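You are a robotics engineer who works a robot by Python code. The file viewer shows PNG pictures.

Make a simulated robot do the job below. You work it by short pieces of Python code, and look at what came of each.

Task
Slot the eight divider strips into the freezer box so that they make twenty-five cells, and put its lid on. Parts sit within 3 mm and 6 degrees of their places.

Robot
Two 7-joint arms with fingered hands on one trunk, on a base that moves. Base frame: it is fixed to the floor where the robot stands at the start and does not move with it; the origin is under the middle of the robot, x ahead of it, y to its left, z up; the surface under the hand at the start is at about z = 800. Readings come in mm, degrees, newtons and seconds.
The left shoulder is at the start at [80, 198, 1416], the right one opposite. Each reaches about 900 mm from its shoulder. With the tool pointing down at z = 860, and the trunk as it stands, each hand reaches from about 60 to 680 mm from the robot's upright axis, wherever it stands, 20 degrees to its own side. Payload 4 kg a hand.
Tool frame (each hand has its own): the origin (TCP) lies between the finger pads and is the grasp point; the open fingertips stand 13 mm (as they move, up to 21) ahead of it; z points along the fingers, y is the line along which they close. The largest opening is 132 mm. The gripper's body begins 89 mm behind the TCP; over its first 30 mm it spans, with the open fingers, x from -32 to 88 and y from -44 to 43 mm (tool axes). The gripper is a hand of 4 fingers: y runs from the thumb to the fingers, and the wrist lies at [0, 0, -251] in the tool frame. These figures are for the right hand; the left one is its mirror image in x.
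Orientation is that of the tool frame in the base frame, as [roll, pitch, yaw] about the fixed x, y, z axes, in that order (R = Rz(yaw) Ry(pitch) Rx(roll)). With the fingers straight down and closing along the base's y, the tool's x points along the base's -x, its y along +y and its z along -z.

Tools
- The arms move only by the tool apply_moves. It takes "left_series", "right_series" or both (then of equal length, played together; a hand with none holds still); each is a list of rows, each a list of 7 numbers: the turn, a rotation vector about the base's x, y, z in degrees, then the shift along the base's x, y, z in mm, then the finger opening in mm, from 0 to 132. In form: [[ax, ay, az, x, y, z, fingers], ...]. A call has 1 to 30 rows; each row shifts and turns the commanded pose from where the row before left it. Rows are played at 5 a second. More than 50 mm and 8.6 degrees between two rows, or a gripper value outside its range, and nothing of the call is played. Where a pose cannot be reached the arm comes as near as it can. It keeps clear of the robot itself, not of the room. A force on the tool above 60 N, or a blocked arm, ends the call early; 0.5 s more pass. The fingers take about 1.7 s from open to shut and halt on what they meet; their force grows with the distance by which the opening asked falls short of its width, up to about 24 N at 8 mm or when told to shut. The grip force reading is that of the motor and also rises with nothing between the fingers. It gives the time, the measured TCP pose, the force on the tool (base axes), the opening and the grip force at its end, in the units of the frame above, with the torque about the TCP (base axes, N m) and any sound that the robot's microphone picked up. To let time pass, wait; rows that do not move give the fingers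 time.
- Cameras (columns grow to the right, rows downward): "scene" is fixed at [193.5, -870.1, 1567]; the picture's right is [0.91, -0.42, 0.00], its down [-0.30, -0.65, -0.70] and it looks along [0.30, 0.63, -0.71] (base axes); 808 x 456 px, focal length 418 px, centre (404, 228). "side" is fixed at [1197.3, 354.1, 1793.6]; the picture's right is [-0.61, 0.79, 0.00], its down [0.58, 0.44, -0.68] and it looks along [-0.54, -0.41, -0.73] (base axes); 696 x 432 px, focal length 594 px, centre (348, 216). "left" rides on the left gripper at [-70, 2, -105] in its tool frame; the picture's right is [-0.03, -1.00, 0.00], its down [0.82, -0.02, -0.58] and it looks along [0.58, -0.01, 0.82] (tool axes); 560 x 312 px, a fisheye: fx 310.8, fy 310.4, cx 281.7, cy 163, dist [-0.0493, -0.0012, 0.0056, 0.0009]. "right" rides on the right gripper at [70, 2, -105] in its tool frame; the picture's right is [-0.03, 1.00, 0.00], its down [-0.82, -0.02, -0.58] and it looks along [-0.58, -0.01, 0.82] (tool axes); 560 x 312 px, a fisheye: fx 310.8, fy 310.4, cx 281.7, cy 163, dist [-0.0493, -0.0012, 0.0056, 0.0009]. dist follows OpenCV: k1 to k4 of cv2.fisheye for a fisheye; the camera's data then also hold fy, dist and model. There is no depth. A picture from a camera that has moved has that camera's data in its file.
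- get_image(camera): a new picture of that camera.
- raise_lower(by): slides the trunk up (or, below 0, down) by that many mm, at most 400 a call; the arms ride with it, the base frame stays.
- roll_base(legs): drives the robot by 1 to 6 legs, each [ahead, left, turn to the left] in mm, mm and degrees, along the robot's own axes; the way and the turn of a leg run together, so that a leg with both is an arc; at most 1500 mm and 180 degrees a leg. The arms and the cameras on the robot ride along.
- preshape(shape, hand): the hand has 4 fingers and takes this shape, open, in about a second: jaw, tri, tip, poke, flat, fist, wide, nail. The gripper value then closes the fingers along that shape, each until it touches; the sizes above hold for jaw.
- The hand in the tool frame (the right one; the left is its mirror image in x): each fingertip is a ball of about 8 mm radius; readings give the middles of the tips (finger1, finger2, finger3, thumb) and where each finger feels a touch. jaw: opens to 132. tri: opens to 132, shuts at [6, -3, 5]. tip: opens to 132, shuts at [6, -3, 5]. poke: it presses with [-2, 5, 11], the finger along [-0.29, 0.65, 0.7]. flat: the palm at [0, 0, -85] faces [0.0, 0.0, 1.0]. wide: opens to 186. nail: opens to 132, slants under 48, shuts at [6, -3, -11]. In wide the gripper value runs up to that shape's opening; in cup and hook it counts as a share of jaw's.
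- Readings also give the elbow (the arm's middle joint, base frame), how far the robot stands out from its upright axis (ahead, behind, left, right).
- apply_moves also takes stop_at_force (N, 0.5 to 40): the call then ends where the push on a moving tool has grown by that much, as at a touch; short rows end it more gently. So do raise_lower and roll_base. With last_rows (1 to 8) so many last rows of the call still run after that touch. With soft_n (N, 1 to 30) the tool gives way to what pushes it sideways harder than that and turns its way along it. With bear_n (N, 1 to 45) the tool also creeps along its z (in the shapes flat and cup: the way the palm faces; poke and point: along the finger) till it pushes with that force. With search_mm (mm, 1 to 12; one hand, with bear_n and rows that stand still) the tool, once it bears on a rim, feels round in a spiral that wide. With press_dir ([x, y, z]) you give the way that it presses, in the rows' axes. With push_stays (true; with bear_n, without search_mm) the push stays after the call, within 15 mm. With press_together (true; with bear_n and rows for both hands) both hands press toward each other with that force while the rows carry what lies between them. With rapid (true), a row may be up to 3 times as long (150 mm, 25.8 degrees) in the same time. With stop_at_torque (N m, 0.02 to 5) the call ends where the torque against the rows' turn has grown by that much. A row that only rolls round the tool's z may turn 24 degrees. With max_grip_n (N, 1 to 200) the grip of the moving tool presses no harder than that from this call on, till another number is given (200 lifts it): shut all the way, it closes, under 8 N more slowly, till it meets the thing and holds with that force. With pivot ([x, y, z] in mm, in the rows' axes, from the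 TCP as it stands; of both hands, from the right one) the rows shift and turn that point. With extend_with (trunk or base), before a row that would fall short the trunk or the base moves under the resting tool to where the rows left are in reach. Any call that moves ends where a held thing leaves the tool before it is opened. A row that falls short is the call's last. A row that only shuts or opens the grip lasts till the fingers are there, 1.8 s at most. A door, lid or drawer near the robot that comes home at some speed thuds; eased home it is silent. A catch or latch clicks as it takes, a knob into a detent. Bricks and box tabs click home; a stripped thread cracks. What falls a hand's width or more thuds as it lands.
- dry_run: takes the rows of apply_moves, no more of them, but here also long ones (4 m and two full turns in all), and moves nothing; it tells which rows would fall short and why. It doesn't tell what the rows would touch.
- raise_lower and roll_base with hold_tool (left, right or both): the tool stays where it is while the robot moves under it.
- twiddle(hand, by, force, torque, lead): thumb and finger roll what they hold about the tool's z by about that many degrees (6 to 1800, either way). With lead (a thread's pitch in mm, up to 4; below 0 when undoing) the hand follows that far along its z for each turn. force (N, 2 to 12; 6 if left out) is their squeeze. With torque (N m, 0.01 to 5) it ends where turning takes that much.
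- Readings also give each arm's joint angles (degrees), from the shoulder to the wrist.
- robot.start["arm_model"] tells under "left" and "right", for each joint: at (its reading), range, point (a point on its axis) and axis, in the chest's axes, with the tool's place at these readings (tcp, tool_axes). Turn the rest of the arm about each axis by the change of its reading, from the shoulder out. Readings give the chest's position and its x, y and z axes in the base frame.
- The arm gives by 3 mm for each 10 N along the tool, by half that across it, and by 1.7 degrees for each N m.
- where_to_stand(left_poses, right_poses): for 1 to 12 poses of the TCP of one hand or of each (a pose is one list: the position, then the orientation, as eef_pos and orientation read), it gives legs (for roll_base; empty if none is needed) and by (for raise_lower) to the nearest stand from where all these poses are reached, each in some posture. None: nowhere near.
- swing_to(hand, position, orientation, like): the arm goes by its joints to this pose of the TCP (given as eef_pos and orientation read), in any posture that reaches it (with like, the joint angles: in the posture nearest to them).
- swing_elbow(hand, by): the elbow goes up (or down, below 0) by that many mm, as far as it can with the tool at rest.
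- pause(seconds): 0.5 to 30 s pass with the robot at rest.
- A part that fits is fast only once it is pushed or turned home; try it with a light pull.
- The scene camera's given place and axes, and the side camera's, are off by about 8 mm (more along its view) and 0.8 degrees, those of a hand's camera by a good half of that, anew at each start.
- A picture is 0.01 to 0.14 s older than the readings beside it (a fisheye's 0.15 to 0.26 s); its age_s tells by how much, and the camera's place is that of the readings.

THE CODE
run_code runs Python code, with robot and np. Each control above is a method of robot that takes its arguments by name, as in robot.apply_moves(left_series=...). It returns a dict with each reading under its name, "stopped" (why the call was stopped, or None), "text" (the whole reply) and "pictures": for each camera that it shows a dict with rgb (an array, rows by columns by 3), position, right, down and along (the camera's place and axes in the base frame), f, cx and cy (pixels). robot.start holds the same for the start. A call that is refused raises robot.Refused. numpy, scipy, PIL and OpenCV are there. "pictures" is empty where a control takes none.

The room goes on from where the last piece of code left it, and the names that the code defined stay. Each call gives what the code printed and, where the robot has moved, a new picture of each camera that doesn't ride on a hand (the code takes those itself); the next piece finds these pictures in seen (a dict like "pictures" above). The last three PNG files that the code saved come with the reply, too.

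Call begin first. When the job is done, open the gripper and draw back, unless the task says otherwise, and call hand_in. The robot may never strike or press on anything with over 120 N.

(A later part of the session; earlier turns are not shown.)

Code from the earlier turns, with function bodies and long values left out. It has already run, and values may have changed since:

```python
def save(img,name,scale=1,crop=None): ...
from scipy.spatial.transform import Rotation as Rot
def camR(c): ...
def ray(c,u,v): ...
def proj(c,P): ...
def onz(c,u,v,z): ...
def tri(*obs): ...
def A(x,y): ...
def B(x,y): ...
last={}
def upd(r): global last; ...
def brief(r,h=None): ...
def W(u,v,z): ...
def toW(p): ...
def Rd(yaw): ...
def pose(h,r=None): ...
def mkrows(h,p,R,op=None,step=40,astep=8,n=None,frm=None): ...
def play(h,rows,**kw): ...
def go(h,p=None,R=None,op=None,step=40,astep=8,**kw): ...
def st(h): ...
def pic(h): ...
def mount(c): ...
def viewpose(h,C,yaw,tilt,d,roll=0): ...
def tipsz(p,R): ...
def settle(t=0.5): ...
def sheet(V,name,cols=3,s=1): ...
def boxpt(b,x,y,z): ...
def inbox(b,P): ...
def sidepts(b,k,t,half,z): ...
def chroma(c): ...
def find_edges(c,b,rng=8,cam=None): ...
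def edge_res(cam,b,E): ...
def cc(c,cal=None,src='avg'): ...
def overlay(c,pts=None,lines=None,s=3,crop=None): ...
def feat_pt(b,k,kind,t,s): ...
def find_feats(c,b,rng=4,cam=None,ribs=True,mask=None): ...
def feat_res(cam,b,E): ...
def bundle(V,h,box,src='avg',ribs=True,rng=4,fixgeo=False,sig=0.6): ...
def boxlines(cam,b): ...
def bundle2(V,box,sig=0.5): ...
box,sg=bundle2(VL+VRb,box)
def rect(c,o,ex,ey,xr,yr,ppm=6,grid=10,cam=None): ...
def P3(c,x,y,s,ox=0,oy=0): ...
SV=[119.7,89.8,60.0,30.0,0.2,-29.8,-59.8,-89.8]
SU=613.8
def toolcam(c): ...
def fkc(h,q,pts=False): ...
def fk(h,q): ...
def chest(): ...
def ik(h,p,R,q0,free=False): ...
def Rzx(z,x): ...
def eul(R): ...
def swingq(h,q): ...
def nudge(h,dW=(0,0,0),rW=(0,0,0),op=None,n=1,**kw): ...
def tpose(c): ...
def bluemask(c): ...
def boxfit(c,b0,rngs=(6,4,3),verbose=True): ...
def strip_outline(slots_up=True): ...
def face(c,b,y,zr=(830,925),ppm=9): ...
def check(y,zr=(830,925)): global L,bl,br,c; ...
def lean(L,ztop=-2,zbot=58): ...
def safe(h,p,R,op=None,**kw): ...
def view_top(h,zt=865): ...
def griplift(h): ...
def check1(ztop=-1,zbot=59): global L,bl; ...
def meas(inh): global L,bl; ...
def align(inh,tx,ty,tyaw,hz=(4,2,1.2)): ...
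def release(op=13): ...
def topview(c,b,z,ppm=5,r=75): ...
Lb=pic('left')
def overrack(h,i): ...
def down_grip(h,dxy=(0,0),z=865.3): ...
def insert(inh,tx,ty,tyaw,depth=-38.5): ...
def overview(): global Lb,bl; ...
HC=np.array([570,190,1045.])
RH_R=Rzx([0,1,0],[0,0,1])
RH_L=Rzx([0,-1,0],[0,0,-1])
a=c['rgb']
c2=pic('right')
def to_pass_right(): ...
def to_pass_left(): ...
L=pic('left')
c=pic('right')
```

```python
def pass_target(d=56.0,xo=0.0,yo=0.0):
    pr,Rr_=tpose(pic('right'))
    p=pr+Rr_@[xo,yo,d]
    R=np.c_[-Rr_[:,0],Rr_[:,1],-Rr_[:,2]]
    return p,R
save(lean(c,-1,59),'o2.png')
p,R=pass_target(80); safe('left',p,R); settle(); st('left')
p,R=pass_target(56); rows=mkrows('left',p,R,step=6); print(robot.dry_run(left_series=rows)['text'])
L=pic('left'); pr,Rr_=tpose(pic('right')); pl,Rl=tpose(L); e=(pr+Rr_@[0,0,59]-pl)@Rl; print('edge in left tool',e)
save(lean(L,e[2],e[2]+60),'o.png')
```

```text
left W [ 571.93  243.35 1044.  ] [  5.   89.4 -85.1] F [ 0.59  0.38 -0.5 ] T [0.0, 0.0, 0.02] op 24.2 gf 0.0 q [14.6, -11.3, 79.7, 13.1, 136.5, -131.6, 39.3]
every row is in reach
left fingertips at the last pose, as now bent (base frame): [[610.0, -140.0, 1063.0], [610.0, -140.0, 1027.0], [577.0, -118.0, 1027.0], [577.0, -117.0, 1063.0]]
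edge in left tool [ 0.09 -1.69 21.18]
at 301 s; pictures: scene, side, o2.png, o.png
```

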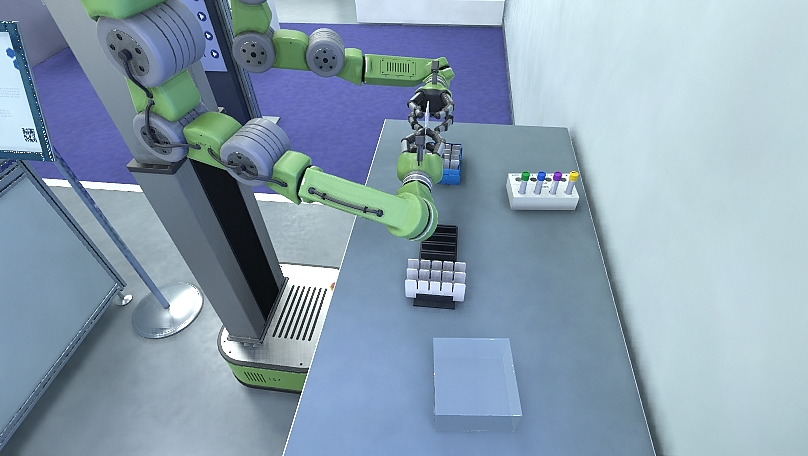

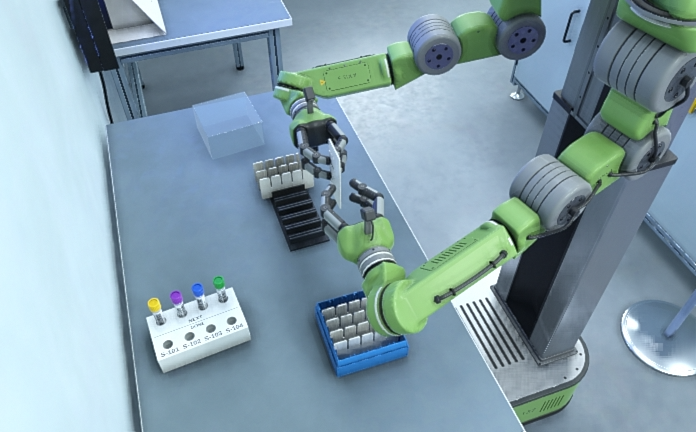

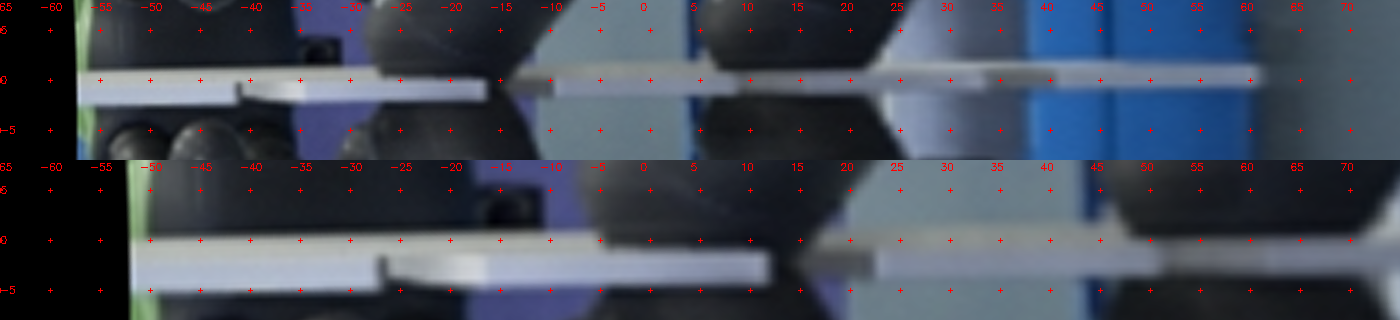

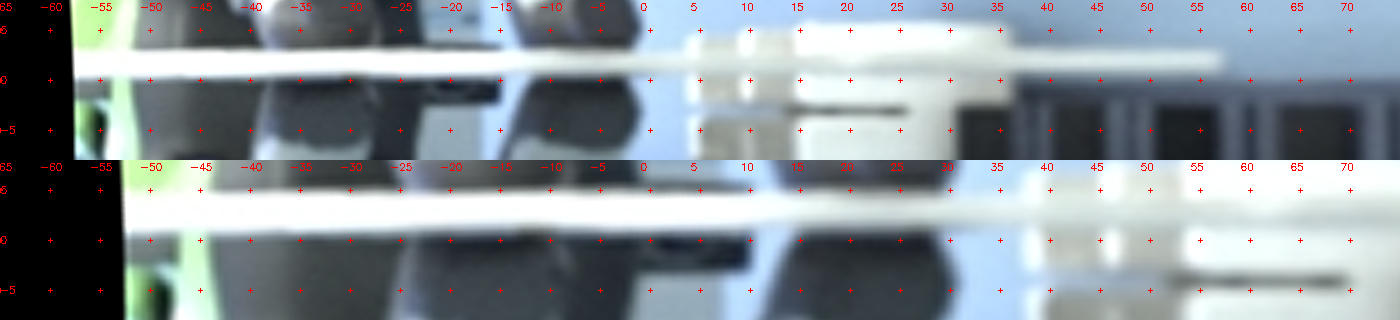

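```python
def tnudge(h,d,**kw):
    p,R=pose(h); return nudge(h,toW(R@np.array(d,float)),**kw)
r=tnudge('left',(0,-1.5,24.5),n=4,stop_at_force=3); settle(); st('left')
L=pic('left'); pr,Rr_=tpose(pic('right')); pl,Rl=tpose(L); e=(pr+Rr_@[0,0,59]-pl)@Rl; print('edge in left tool',e)
a=lean(L,e[2],e[2]+60)
save(a,'o.png')
```

```text
left W [ 568.4  219.6 1045. ] [  4.9  89.4 -85.2] F [-0.47 -0.19  0.1 ] T [-0.02, 0.0, -0.03] op 24.2 gf 0.2 q [11.5, -14.1, 81.0, 15.3, 133.9, -126.7, 36.8]
edge in left tool [ 0.36  0.47 -2.69]
at 303 s; pictures: scene, side, o.png
```

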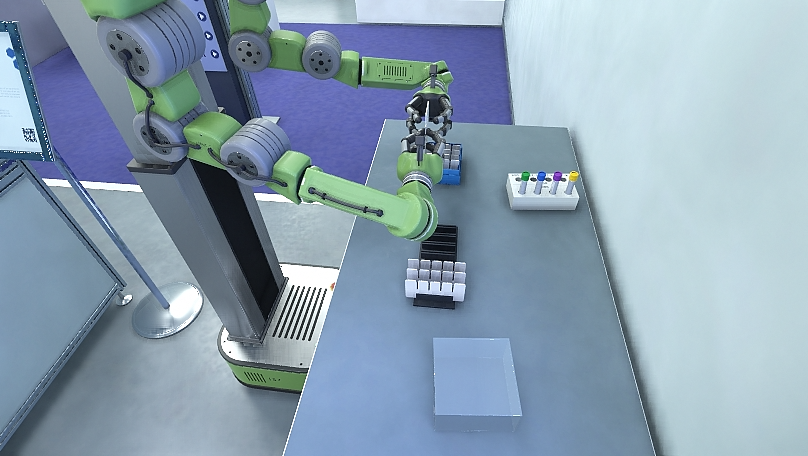

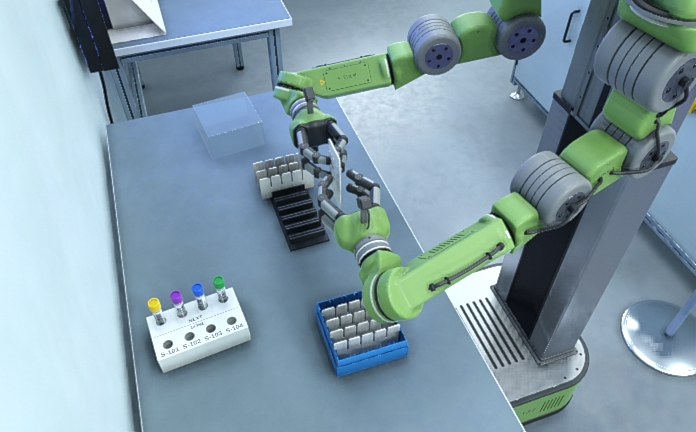

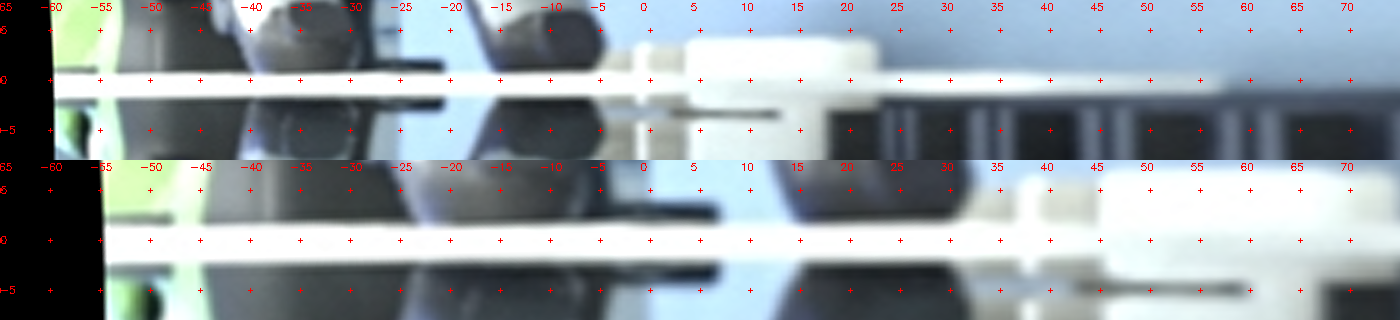

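```python
def do_pass():
    nudge('left',op=9); settle()
    nudge('left',op=0); settle(); print('L touch',last.get('left_touch'),last['left_finger_force'],'F',last['left_wrist_force'],last['right_wrist_force'])
    assert last.get('left_touch') and len(last['left_touch'])==4
    nudge('right',op=30); settle(); 
    tnudge('right',(0,0,-60),n=3); settle(); print('L touch',last.get('left_touch'),last['left_finger_force'])
tnudge('left',(0,0.4,1.5)); settle()
do_pass()
safe('right',W(570,0,1010),Rd(90),op=132,astep=8)
safe('left',W(580,400,985),Rd(90),astep=6); st('left')
safe('left',W(585,385,965),Rd(0),astep=6); st('left')
safe('right',W(570,30,1000),Rd(180)); safe('right',W(570,120,990),Rd(265))
p,R=viewpose('right',W(585,385,935),90,-48,215); print(toW(p),tipsz(p,R))
safe('right',p,R); settle(); st('right')
def faceview():
    global L,c
    L=pic('left'); c=pic('right'); pl,Rl=tpose(L)
    a=rect(c,pl,Rl@[1,0,0],Rl@[0,0,-1],(-70,70),(-65,15),10)
    b=lean(L,-3,57)
    save(np.vstack([a,b]),'o.png')
faceview()
```

```text
L touch [[-18.1, 1.0, 5.1], [18.2, 1.3, 4.1], [18.5, -1.3, 4.1], [-17.8, -0.6, 4.0]] 23.3 F [-1.2, -2.8, 0.1] [1.8, 2.5, 0.5]
L touch [[-17.9, 0.2, 4.6], [17.7, 1.1, 4.0], [18.2, -0.9, 4.0], [-18.0, -0.8, 4.2]] 24.1
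left W [578.63 398.66 983.3 ] [-179.7    0.1   90. ] F [0.03 0.5  0.1 ] T [-0.01, -0.04, -0.01] op 0.1 gf 23.7 q [1.6, -14.3, 92.8, 33.4, 59.1, -146.6, 57.8]
left W [585.57 385.76 965.5 ] [179.9   0.   -0.2] F [0.12 0.91 0.4 ] T [-0.02, -0.01, 0.01] op 0.1 gf 24.0 q [-0.1, -10.9, 78.1, 45.8, 60.6, -148.4, -29.3]
[583.99 296.48 941.96] 917.2406064803502
right W [583.38 295.86 945.  ] [-179.6   47.8  -89.9] F [ 0.28  0.3  -0.6 ] T [-0.01, 0.01, -0.01] op 132.1 gf 0.2 q [-15.4, -2.4, 48.8, 54.2, 78.2, -103.7, -129.7]
at 332 s; pictures: scene, side, o.png
```

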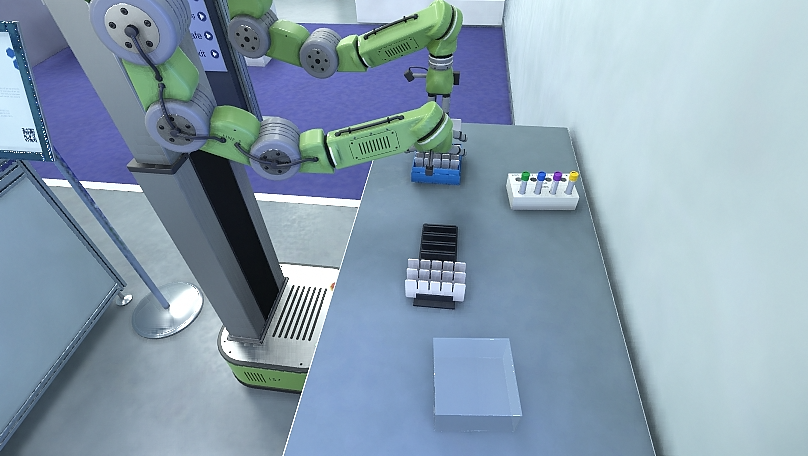

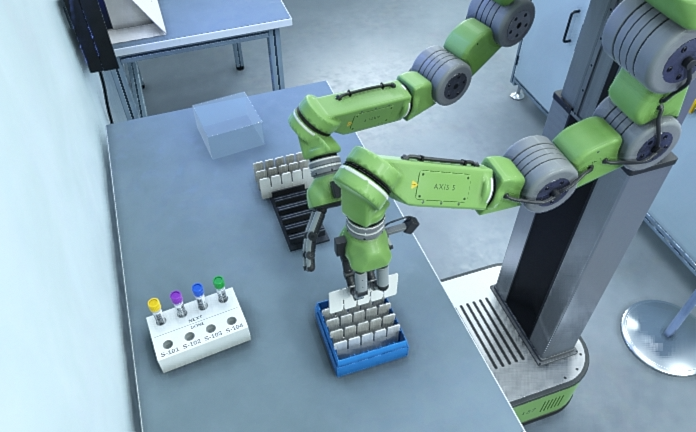

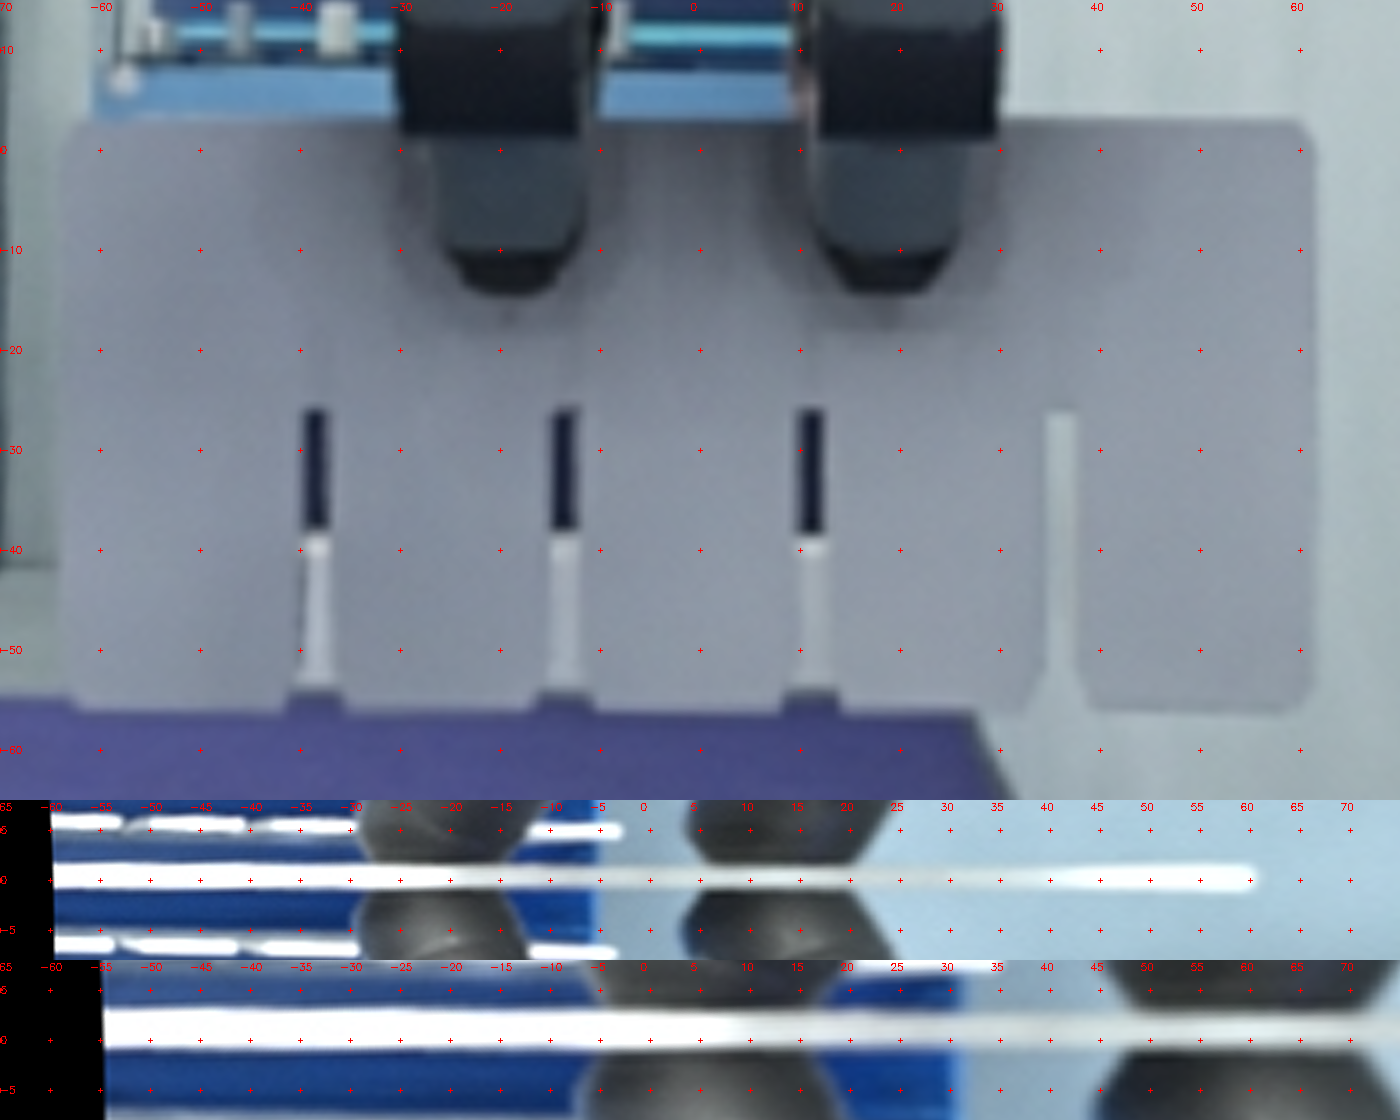

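```python
def right_back():
    safe('right',W(570,100,990),Rd(265)); safe('right',W(570,-40,990),Rd(180),op=20)
right_back()
def align(inh,tx,ty,tyaw,hz=(4,2,1.2)):
    for z in hz:
        q,yaw=meas(inh)
        e=np.array([tx-q[0],ty-q[1],z-q[2]]); dy=(tyaw-yaw+180)%360-180
        if abs(e[0])<.5 and abs(e[1])<.5 and abs(dy)<.35 and q[2]<hz[0]+.5: return True
        nudge('left',(e[0],e[1],min(e[2],0)),(0,0,dy))
    q,yaw=meas(inh); return abs(tx-q[0])<1 and abs(ty-q[1])<1 and abs((tyaw-yaw+180)%360-180)<.7
inh=(-1.0,0.7,-0.1,56.6)
safe('left',boxpt(box,37.5,1,960),Rd(90+box[2]),astep=6)
safe('left',boxpt(box,37.5,1,849.4+21+56.6),Rd(90+box[2]))
print(align(inh,37.5,0,90,(18,16.5,15.5)))
bl,El=boxfit(L,box)
save(np.vstack([np.pad(overlay(L,El[:,4:6],boxlines(cc(L),bl),2),((0,0),(0,280),(0,0))),lean(L,-3,57)]),'l.png')
```

```text
strip bottom in box [36.2   0.68 21.34] yaw 90.03 box [588.34 384.98  -1.05 849.64] 37
strip bottom in box [37.84  0.01 17.57] yaw 89.97 box [587.03 385.46  -0.95 849.59] 32
True
left box [587.03 385.46  -0.95 849.59] n 32 good 29 sd [0.07 0.13 0.07 0.15]
at 344 s; pictures: scene, side, l.png
```

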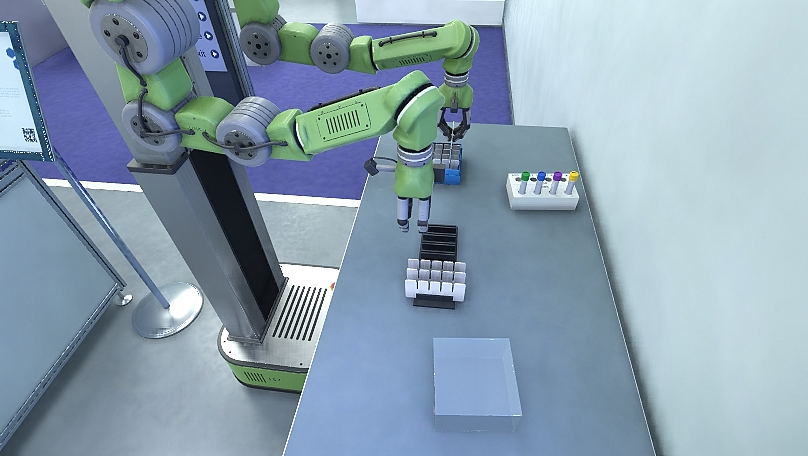

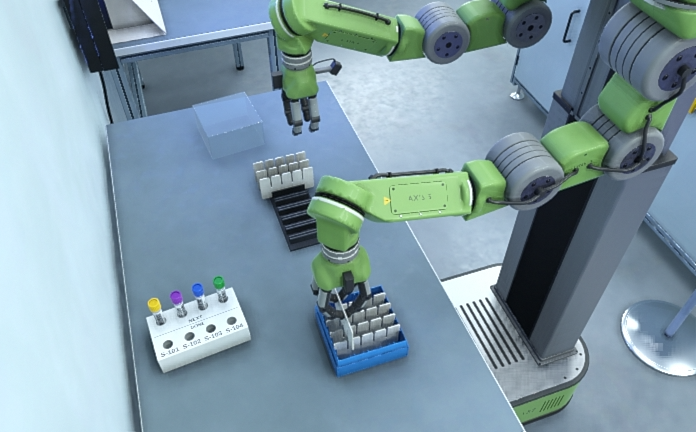

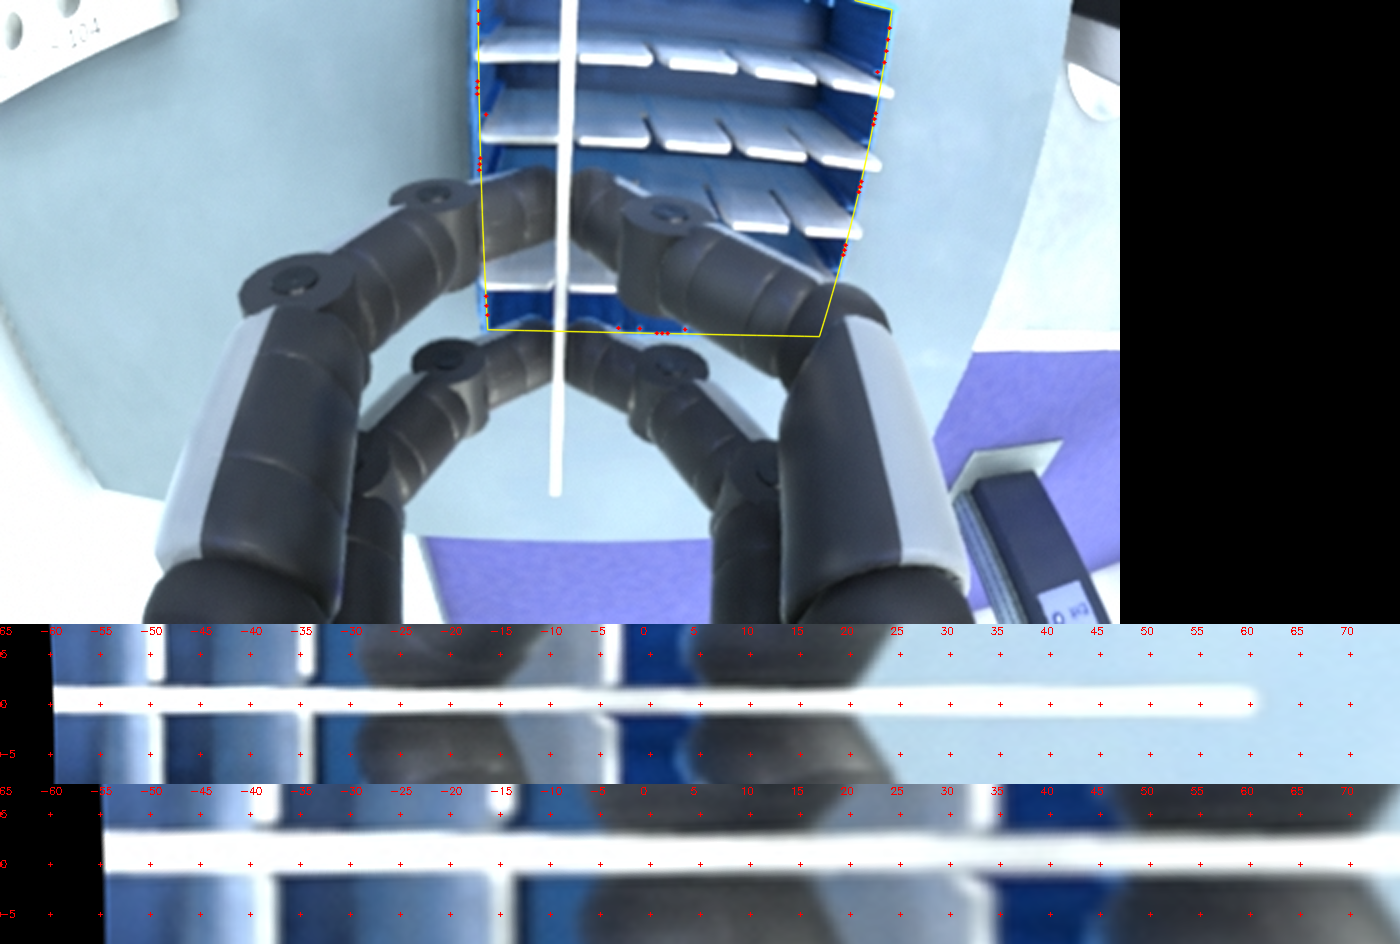

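```python
def insert2(inh,tx):
    r=nudge('left',(0,0,-12),n=8,stop_at_force=3); q,yaw=meas(inh); st('left')
    if r['stopped']: return False
    r=nudge('left',(0.5*(tx-q[0]),0.5*(0-q[1]),-12),n=8,stop_at_force=3); q,yaw=meas(inh); st('left')
    if r['stopped']: return False
    depth=879-849.4-inh[3]
    r=nudge('left',(0.5*(tx-q[0]),0.5*(0-q[1]),depth-q[2]),n=10,stop_at_force=3); q,yaw=meas(inh); st('left')
    return not r['stopped']
print(insert2(inh,37.5))
save(L['rgb'],'l.png',2)
```

```text
strip bottom in box [37.07 -0.29  6.16] yaw 89.99 box [586.86 385.62  -0.97 850.34] 29
left W [624.1  385.74 912.9 ] [179.9  -0.1  89.1] F [-0.7  -0.57  0.1 ] T [0.0, 0.0, 0.01] op 0.7 gf 24.6 q [-0.2, -1.7, 71.3, 31.0, 43.8, -125.0, 43.5]
strip bottom in box [37.23  0.93 -5.63] yaw 90.05 box [587.9  384.07  -1.07 849.43] 28
left W [625.81 385.3  901.  ] [179.9  -0.1  89.1] F [ 0.54 -1.2   0.8 ] T [-0.02, -0.02, 0.0] op 0.8 gf 24.1 q [-0.1, -1.6, 69.6, 31.4, 42.6, -123.0, 42.1]
strip bottom in box [ 37.29  -0.36 -26.74] yaw 90.09 box [586.53 384.79  -1.08 849.43] 41
left W [623.86 384.27 879.6 ] [179.9  -0.1  89.1] F [0.73 1.07 0.4 ] T [0.02, -0.03, 0.0] op 0.8 gf 24.0 q [-0.3, -1.6, 66.6, 32.0, 40.5, -119.4, 40.2]
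True
at 352 s; pictures: scene, side, l.png
```

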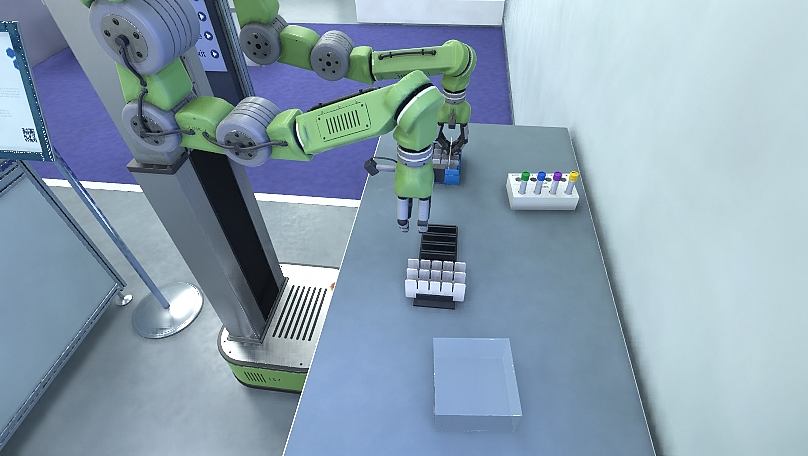

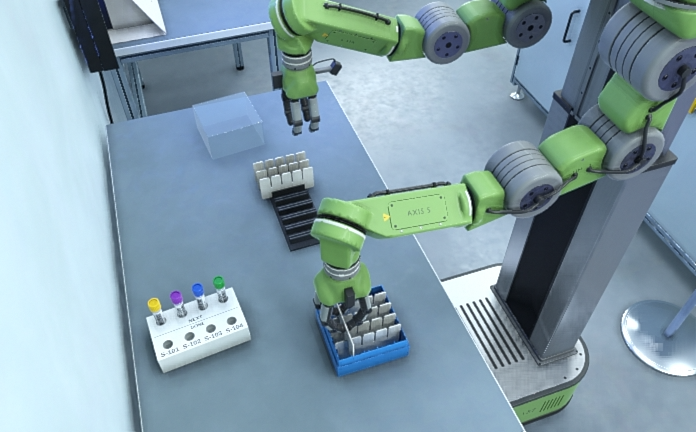

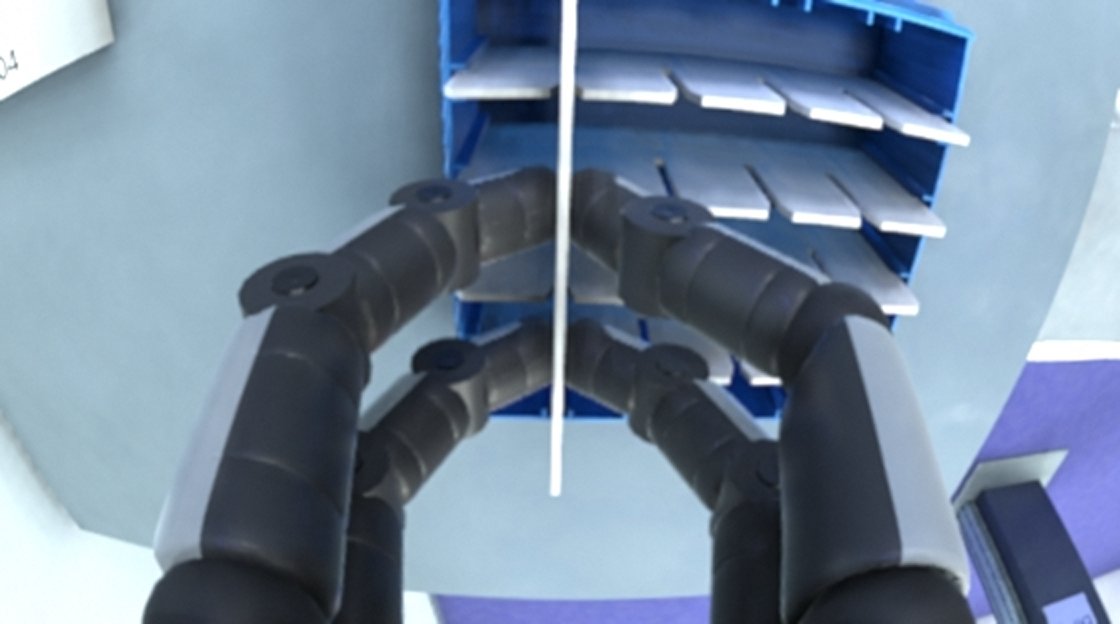

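```python
def overview(yaw=90):
    global Lb,bl
    p,R=viewpose('left',boxpt(box,0,0,850),yaw,12,205); safe('left',p,R,op=110); settle(); Lb=pic('left'); bl,El=boxfit(Lb,box); box[:3]=bl[:3]
    save(topview(Lb,bl,bl[3]+13),'l.png')
def overrack(h,i):
    yaw=0.2 if h=='left' else 180.4
    safe(h,W(SU+1.5,SV[i],945),Rd(yaw),op=20)
    safe(h,W(SU+1.5,SV[i]-0.3,886),Rd(yaw),op=7.5); settle(1.2); st(h)
    save(view_top(h),'o.png')
release(); overview(); overrack('right',5)
```

```text
[[-18.7, 14.0, 4.9], [18.3, 13.9, 5.0], [17.7, -14.1, 5.0], [-17.8, -13.4, 4.5]]
left box [587.19 384.65  -1.12 848.94] n 82 good 80 sd [0.04 0.05 0.04 0.1 ]
right W [615.41 -28.88 886.5 ] [ 179.8   -0.2 -179.4] F [0.11 0.19 0.1 ] T [0.02, -0.01, -0.02] op 7.8 gf 0.2 q [2.5, -2.0, 62.7, 39.8, 44.2, -125.4, -49.3]
at 362 s; pictures: scene, side, l.png, o.png
```

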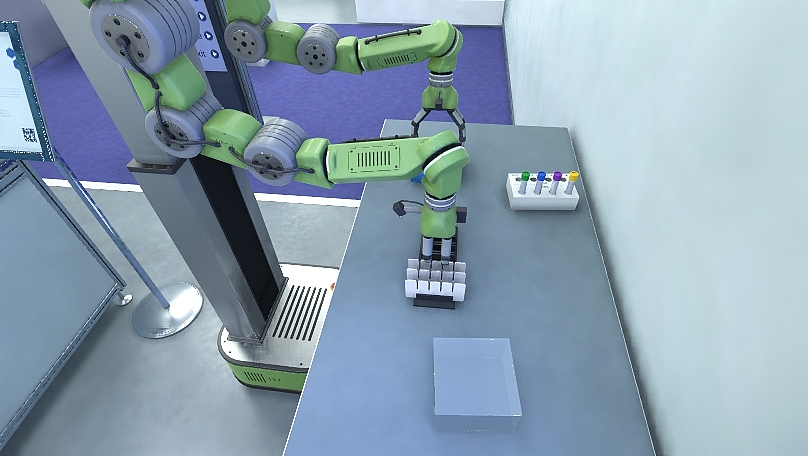

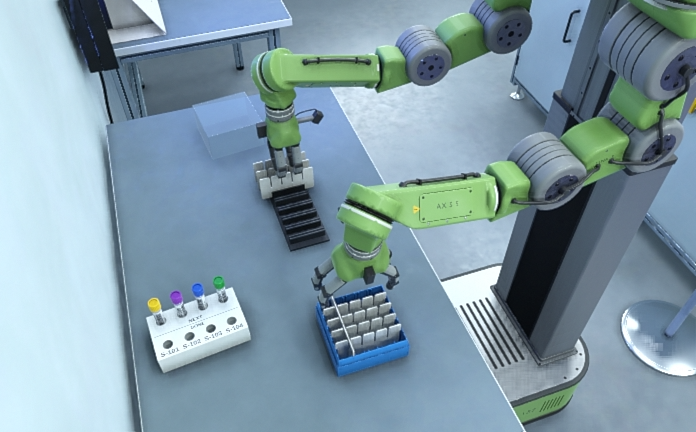

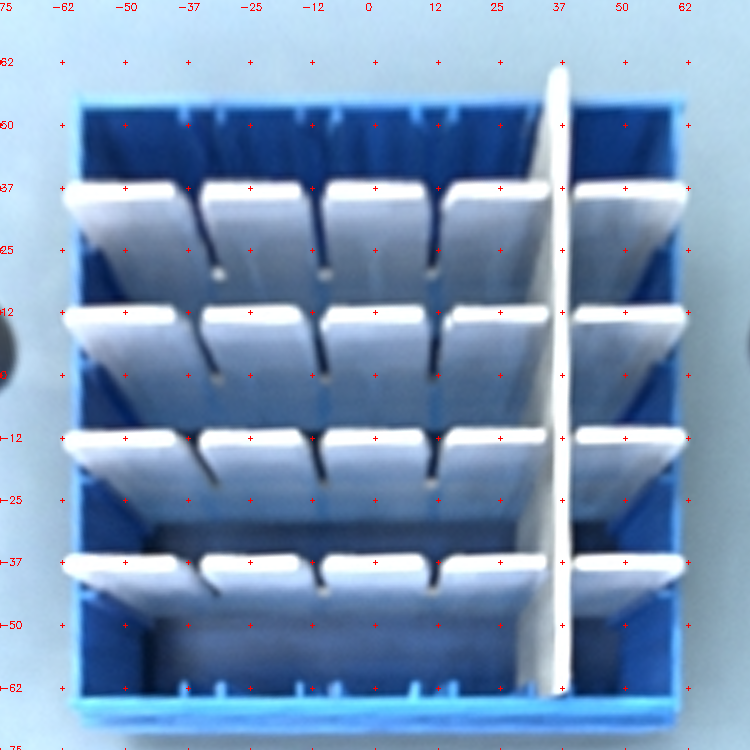

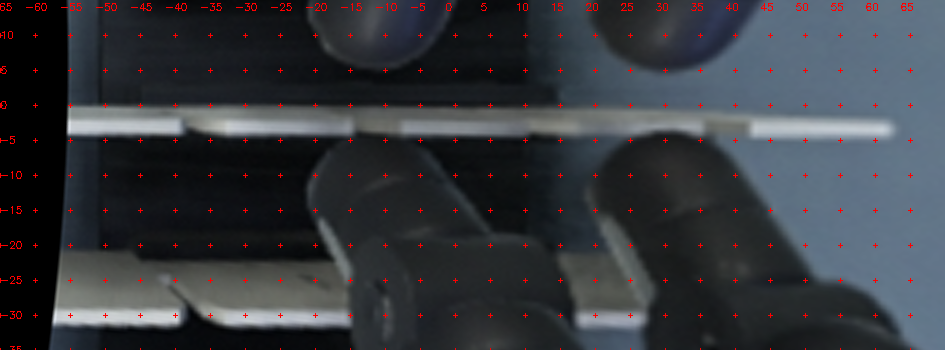

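```python
def pass_prepare():
    global L,c
    to_pass_right(); to_pass_left()
    p,R=pass_target(80); safe('left',p,R); settle()
    c=pic('right'); L=pic('left'); pr,Rr_=tpose(c); pl,Rl=tpose(L); e=(pr+Rr_@[0,0,59]-pl)@Rl; print('edge in left tool',e)
    save(np.vstack([lean(c,-1,59),lean(L,e[2],e[2]+60)]),'o.png')
nudge('right',(1.0,-3.0,-2)); settle(); save(view_top('right'),'o2.png')
down_grip('right',(0,0),864.8)
pass_prepare()
```

```text
right W [615.04 -31.98 865.3 ] [ 180.    -0.1 -179.4] F [0.65 0.66 1.3 ] T [-0.04, 0.03, 0.04] op 7.5 gf 0.0 q [3.0, -1.1, 59.1, 40.1, 41.7, -121.3, -52.2]
[[18.0, 1.4, 4.7], [-18.4, 0.9, 4.9], [-18.0, -0.6, 4.1], [18.4, -1.4, 4.1]] 24.4
right W [615.87 -32.88 948.9 ] [ 179.9   -0.2 -179.6] F [ 0.75 -0.23 -0.5 ] T [0.0, 0.03, 0.0] op 0.0 gf 24.1 q [3.0, -2.3, 73.2, 35.8, 51.0, -135.8, -43.0]
right W [589.58 -18.11 999.  ] [-179.6    0.4   89.7] F [ 0.11 -0.17 -0.7 ] T [0.03, 0.04, -0.01] op 0.0 gf 24.3 q [1.2, -9.8, 93.6, 27.4, 57.6, -145.2, 56.6]
right W [ 571.48  160.32 1045.6 ] [102.  -89.9 167.7] F [-0.85 -1.27  0.  ] T [0.01, -0.01, -0.01] op 0.4 gf 24.0 q [11.2, -13.7, 78.1, 19.7, 133.4, -126.3, 38.5]
left W [ 569.37  472.77 1001.7 ] [180.   -0.1  90.2] F [ 0.8   0.05 -0.4 ] T [0.01, 0.0, 0.0] op 38.5 gf 0.2 q [11.6, -14.2, 94.9, 32.9, 61.5, -149.7, 50.5]
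left W [ 570.05  287.56 1042.5 ] [147.9  89.8  58. ] F [-0.86  0.04 -0.4 ] T [-0.02, 0.0, 0.02] op 23.2 gf 0.1 q [20.1, -6.9, 80.2, 5.6, 140.3, -140.6, 42.4]
edge in left tool [-0.64 -2.87 21.97]
at 385 s; pictures: scene, side, o2.png, o.png
```

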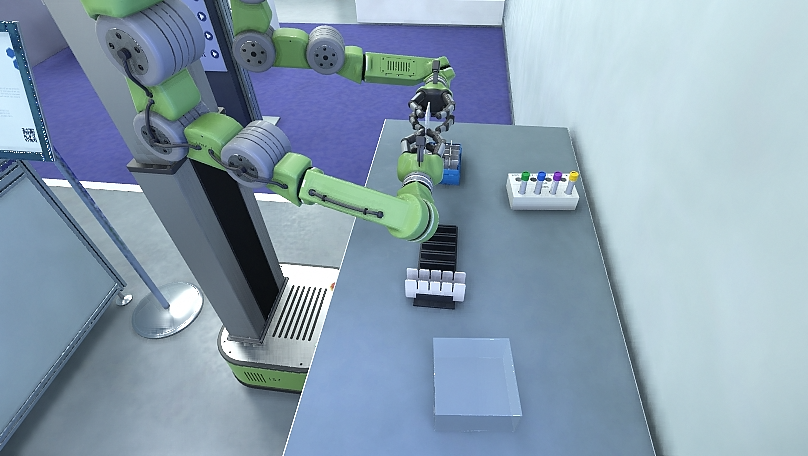

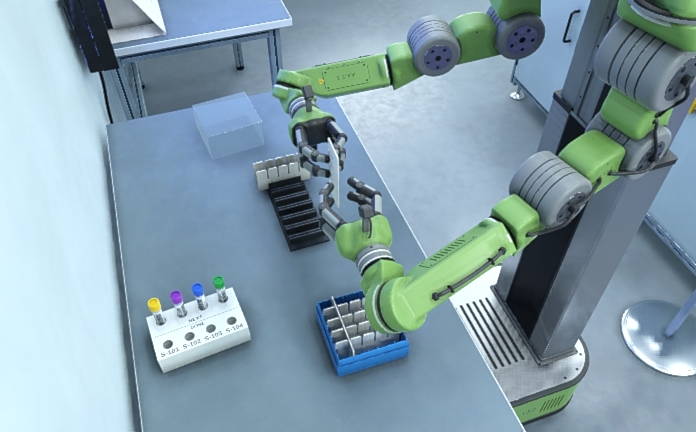

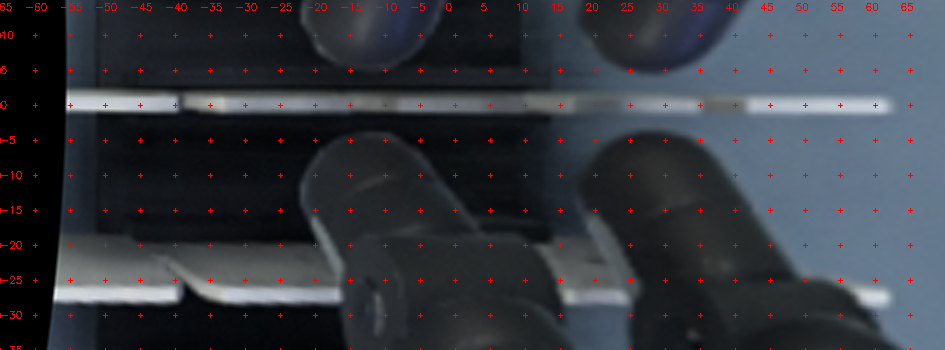

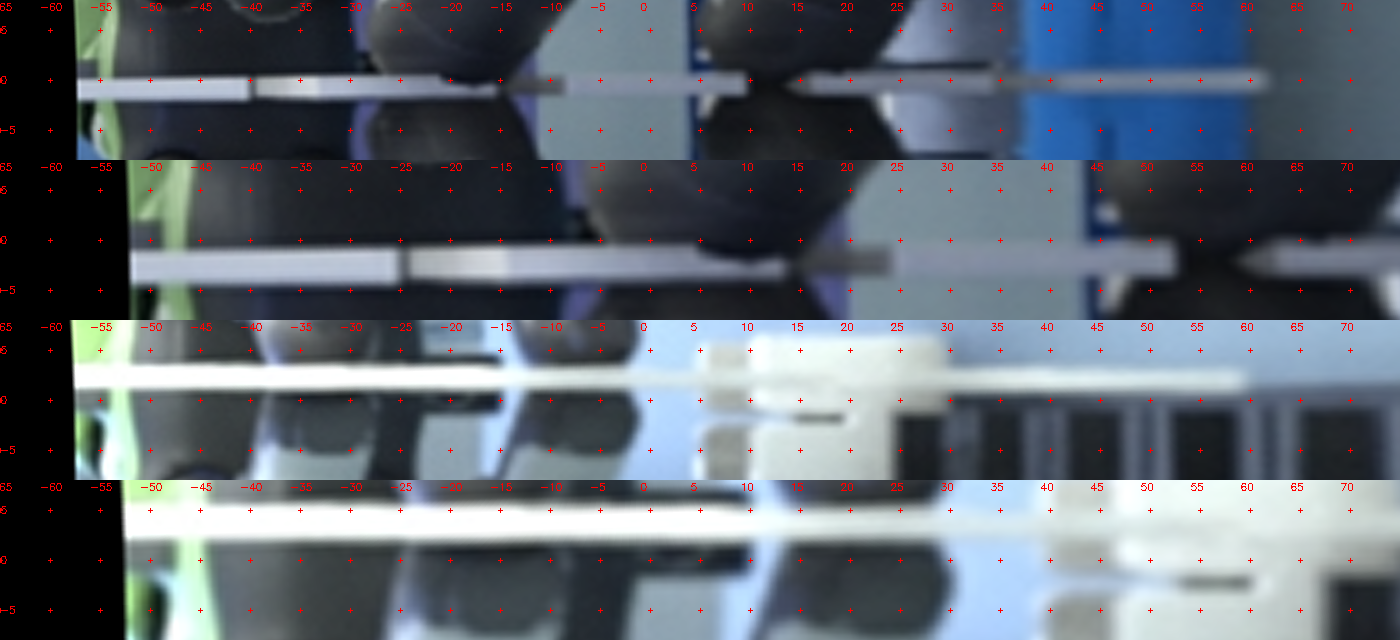

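```python
def pass_go(dy,dz,dx=0):
    r=tnudge('left',(dx,dy,dz),n=4,stop_at_force=3); settle()
    assert not r['stopped']
    L=pic('left'); pr,Rr_=tpose(pic('right')); pl,Rl=tpose(L); e=(pr+Rr_@[0,0,59]-pl)@Rl; print('edge in left tool',e)
    save(lean(L,e[2],e[2]+60)[:160],'o2.png')
    assert -6<e[2]<-1.5
    do_pass()
    safe('right',W(570,0,1010),Rd(90),op=132,astep=8)
    safe('left',W(580,400,985),Rd(90),astep=6)
    safe('left',W(585,385,965),Rd(0),astep=6); st('left')
    safe('right',W(570,30,1000),Rd(180)); safe('right',W(570,120,990),Rd(265))
    p,R=viewpose('right',W(585,385,935),90,-48,215)
    safe('right',p,R); settle()
    faceview()
pass_go(-1.5,25.5)
```

```text
edge in left tool [-0.21 -1.29 -2.79]
L touch [[-17.5, 1.1, 4.1], [17.9, 2.2, 4.0], [17.3, 0.3, 4.8], [-18.3, 0.5, 5.3]] 24.1 F [-1.6, -1.0, 0.4] [1.2, 0.9, 0.2]
L touch [[-17.9, 2.0, 4.4], [18.0, 1.6, 4.1], [17.9, -0.1, 5.3], [-18.2, 0.1, 4.8]] 24.2
left W [586.42 384.64 966.  ] [179.8   0.4  -0.2] F [-0.33  0.14  0.2 ] T [0.03, 0.01, 0.0] op 0.0 gf 24.3 q [-0.2, -10.4, 78.4, 44.4, 60.3, -148.0, -29.5]
at 415 s; pictures: scene, side, o2.png, o.png
```

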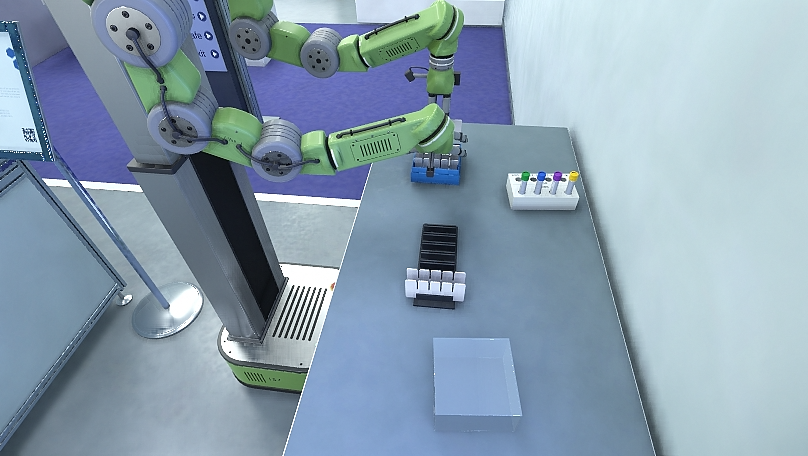

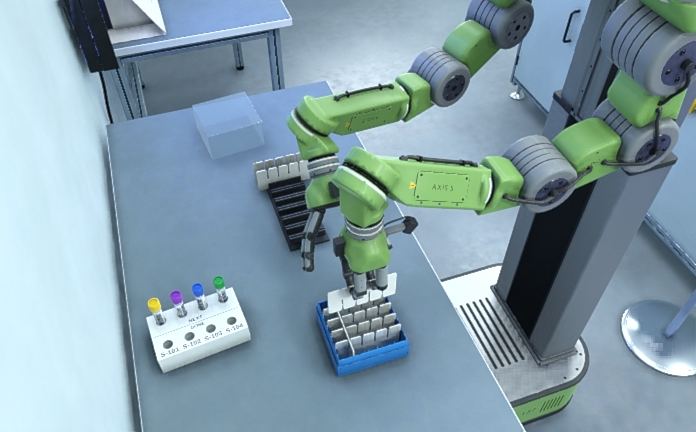

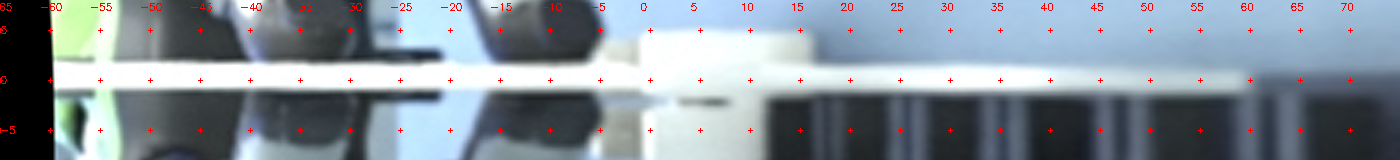

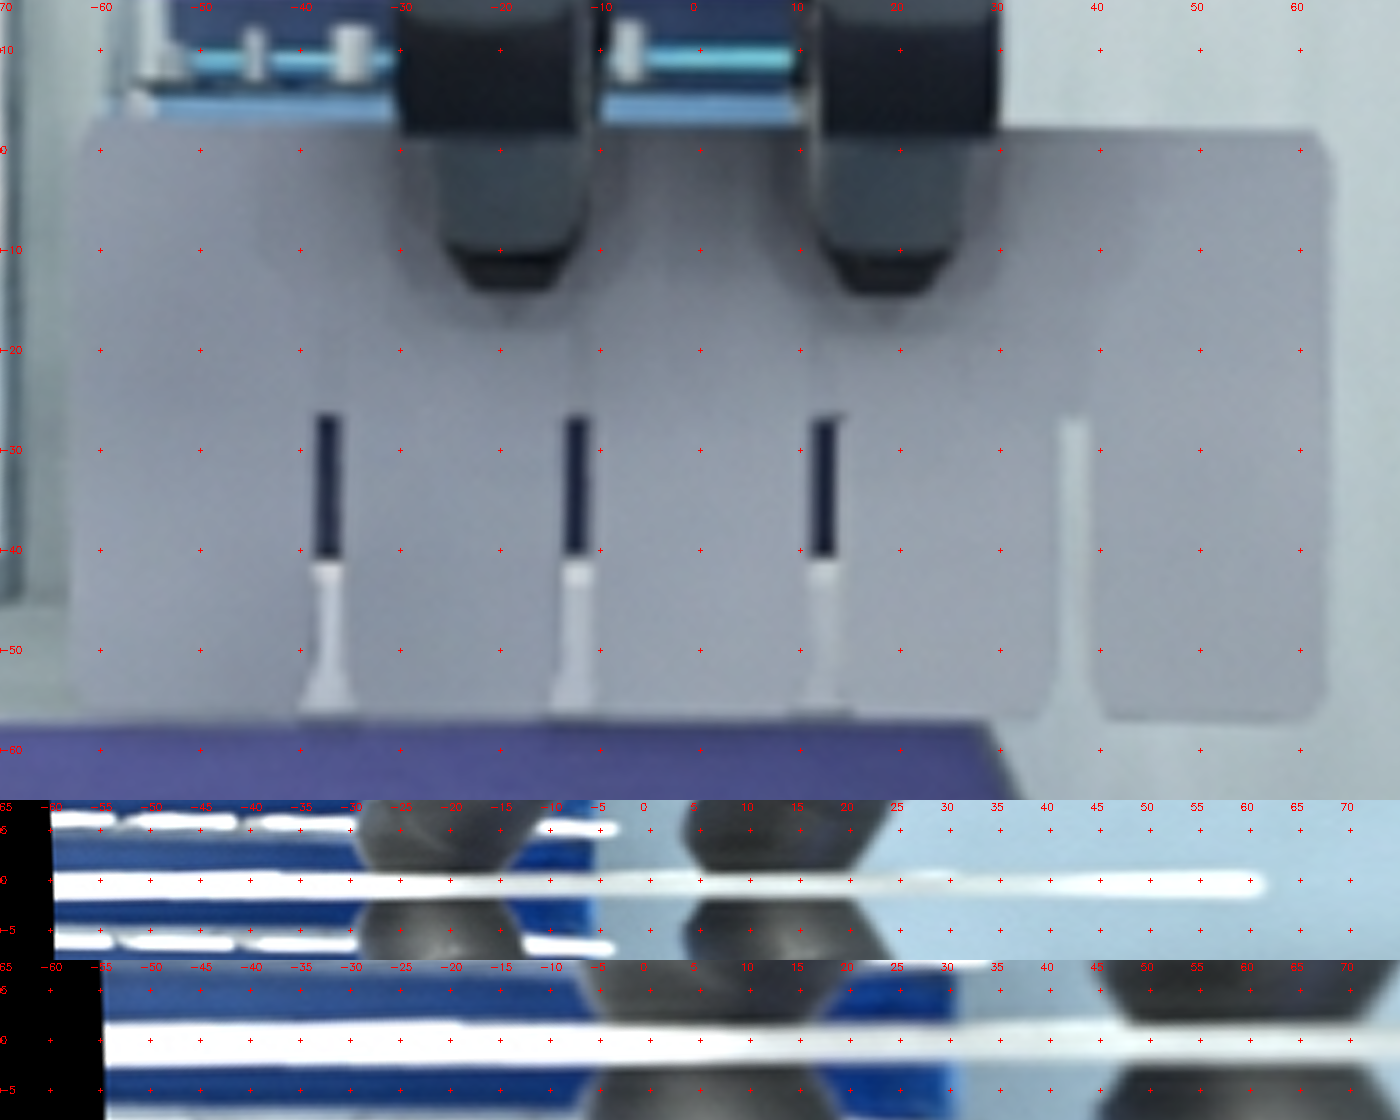

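```python
def cross(inh,tx,pitch=0):
    right_back()
    R=Rd(90+box[2])@Rot.from_euler('y',pitch,degrees=True).as_matrix()
    safe('left',boxpt(box,tx,-inh[0],960),R,astep=6)
    safe('left',boxpt(box,tx,-inh[0],849.4+21+inh[3]),R)
    ok=align(inh,tx,0,90,(18,16.5,15.5)); print('aligned',ok)
    save(lean(L,-3,57),'o2.png')
    if not ok: return False
    return insert2(inh,tx)
inh=(0.1,-0.3,0.05,57.3)
if cross(inh,12.5,0.3):
    release(); overview(); overrack('right',6)
else: save(L['rgb'],'l.png',2)
```

```text
strip bottom in box [12.86  0.09 23.15] yaw 90.05 box [585.53 385.22  -0.91 850.1 ] 37
strip bottom in box [12.21  0.1  17.1 ] yaw 90.07 box [585.73 384.47  -1.01 849.52] 37
aligned True
strip bottom in box [13.48  0.98  3.74] yaw 90.10 box [585.88 384.37  -0.99 850.26] 26
left W [598.13 384.97 911.6 ] [179.9  -0.3  89.1] F [ 0.14 -0.03 -0.5 ] T [0.01, 0.01, 0.01] op 0.0 gf 23.8 q [-0.4, -10.0, 75.9, 35.0, 43.9, -125.6, 43.9]
strip bottom in box [11.87 -0.24 -8.24] yaw 90.16 box [586.01 384.2   -1.08 849.83] 30
left W [597.01 382.46 899.  ] [179.9  -0.3  89.1] F [ 0.41 -0.81  0.1 ] T [0.03, 0.0, 0.0] op 0.0 gf 24.0 q [-0.5, -10.3, 74.4, 35.6, 42.7, -123.5, 42.8]
strip bottom in box [ 12.71   0.46 -27.25] yaw 90.06 box [585.78 385.45  -0.95 850.21] 33
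left W [598.3 385.8 880.4] [179.9  -0.3  89.1] F [ 0.27 -0.78  0.2 ] T [-0.01, 0.04, -0.03] op 0.0 gf 23.6 q [-0.4, -9.5, 71.2, 35.7, 40.7, -120.1, 40.7]
[[-17.9, 14.2, 4.5], [18.4, 14.0, 4.8], [17.5, -15.5, 4.4], [-18.2, -15.2, 5.4]]
left box [586.76 384.19  -1.13 849.12] n 78 good 77 sd [0.04 0.05 0.04 0.1 ]
right W [615.9  -59.92 884.9 ] [ 179.8    0.1 -179.7] F [ 0.31  0.08 -0.8 ] T [-0.01, 0.0, 0.01] op 7.7 gf 0.0 q [6.3, -0.9, 60.1, 40.9, 43.6, -124.2, -53.5]
at 445 s; pictures: scene, side, o2.png, l.png, o.png
```

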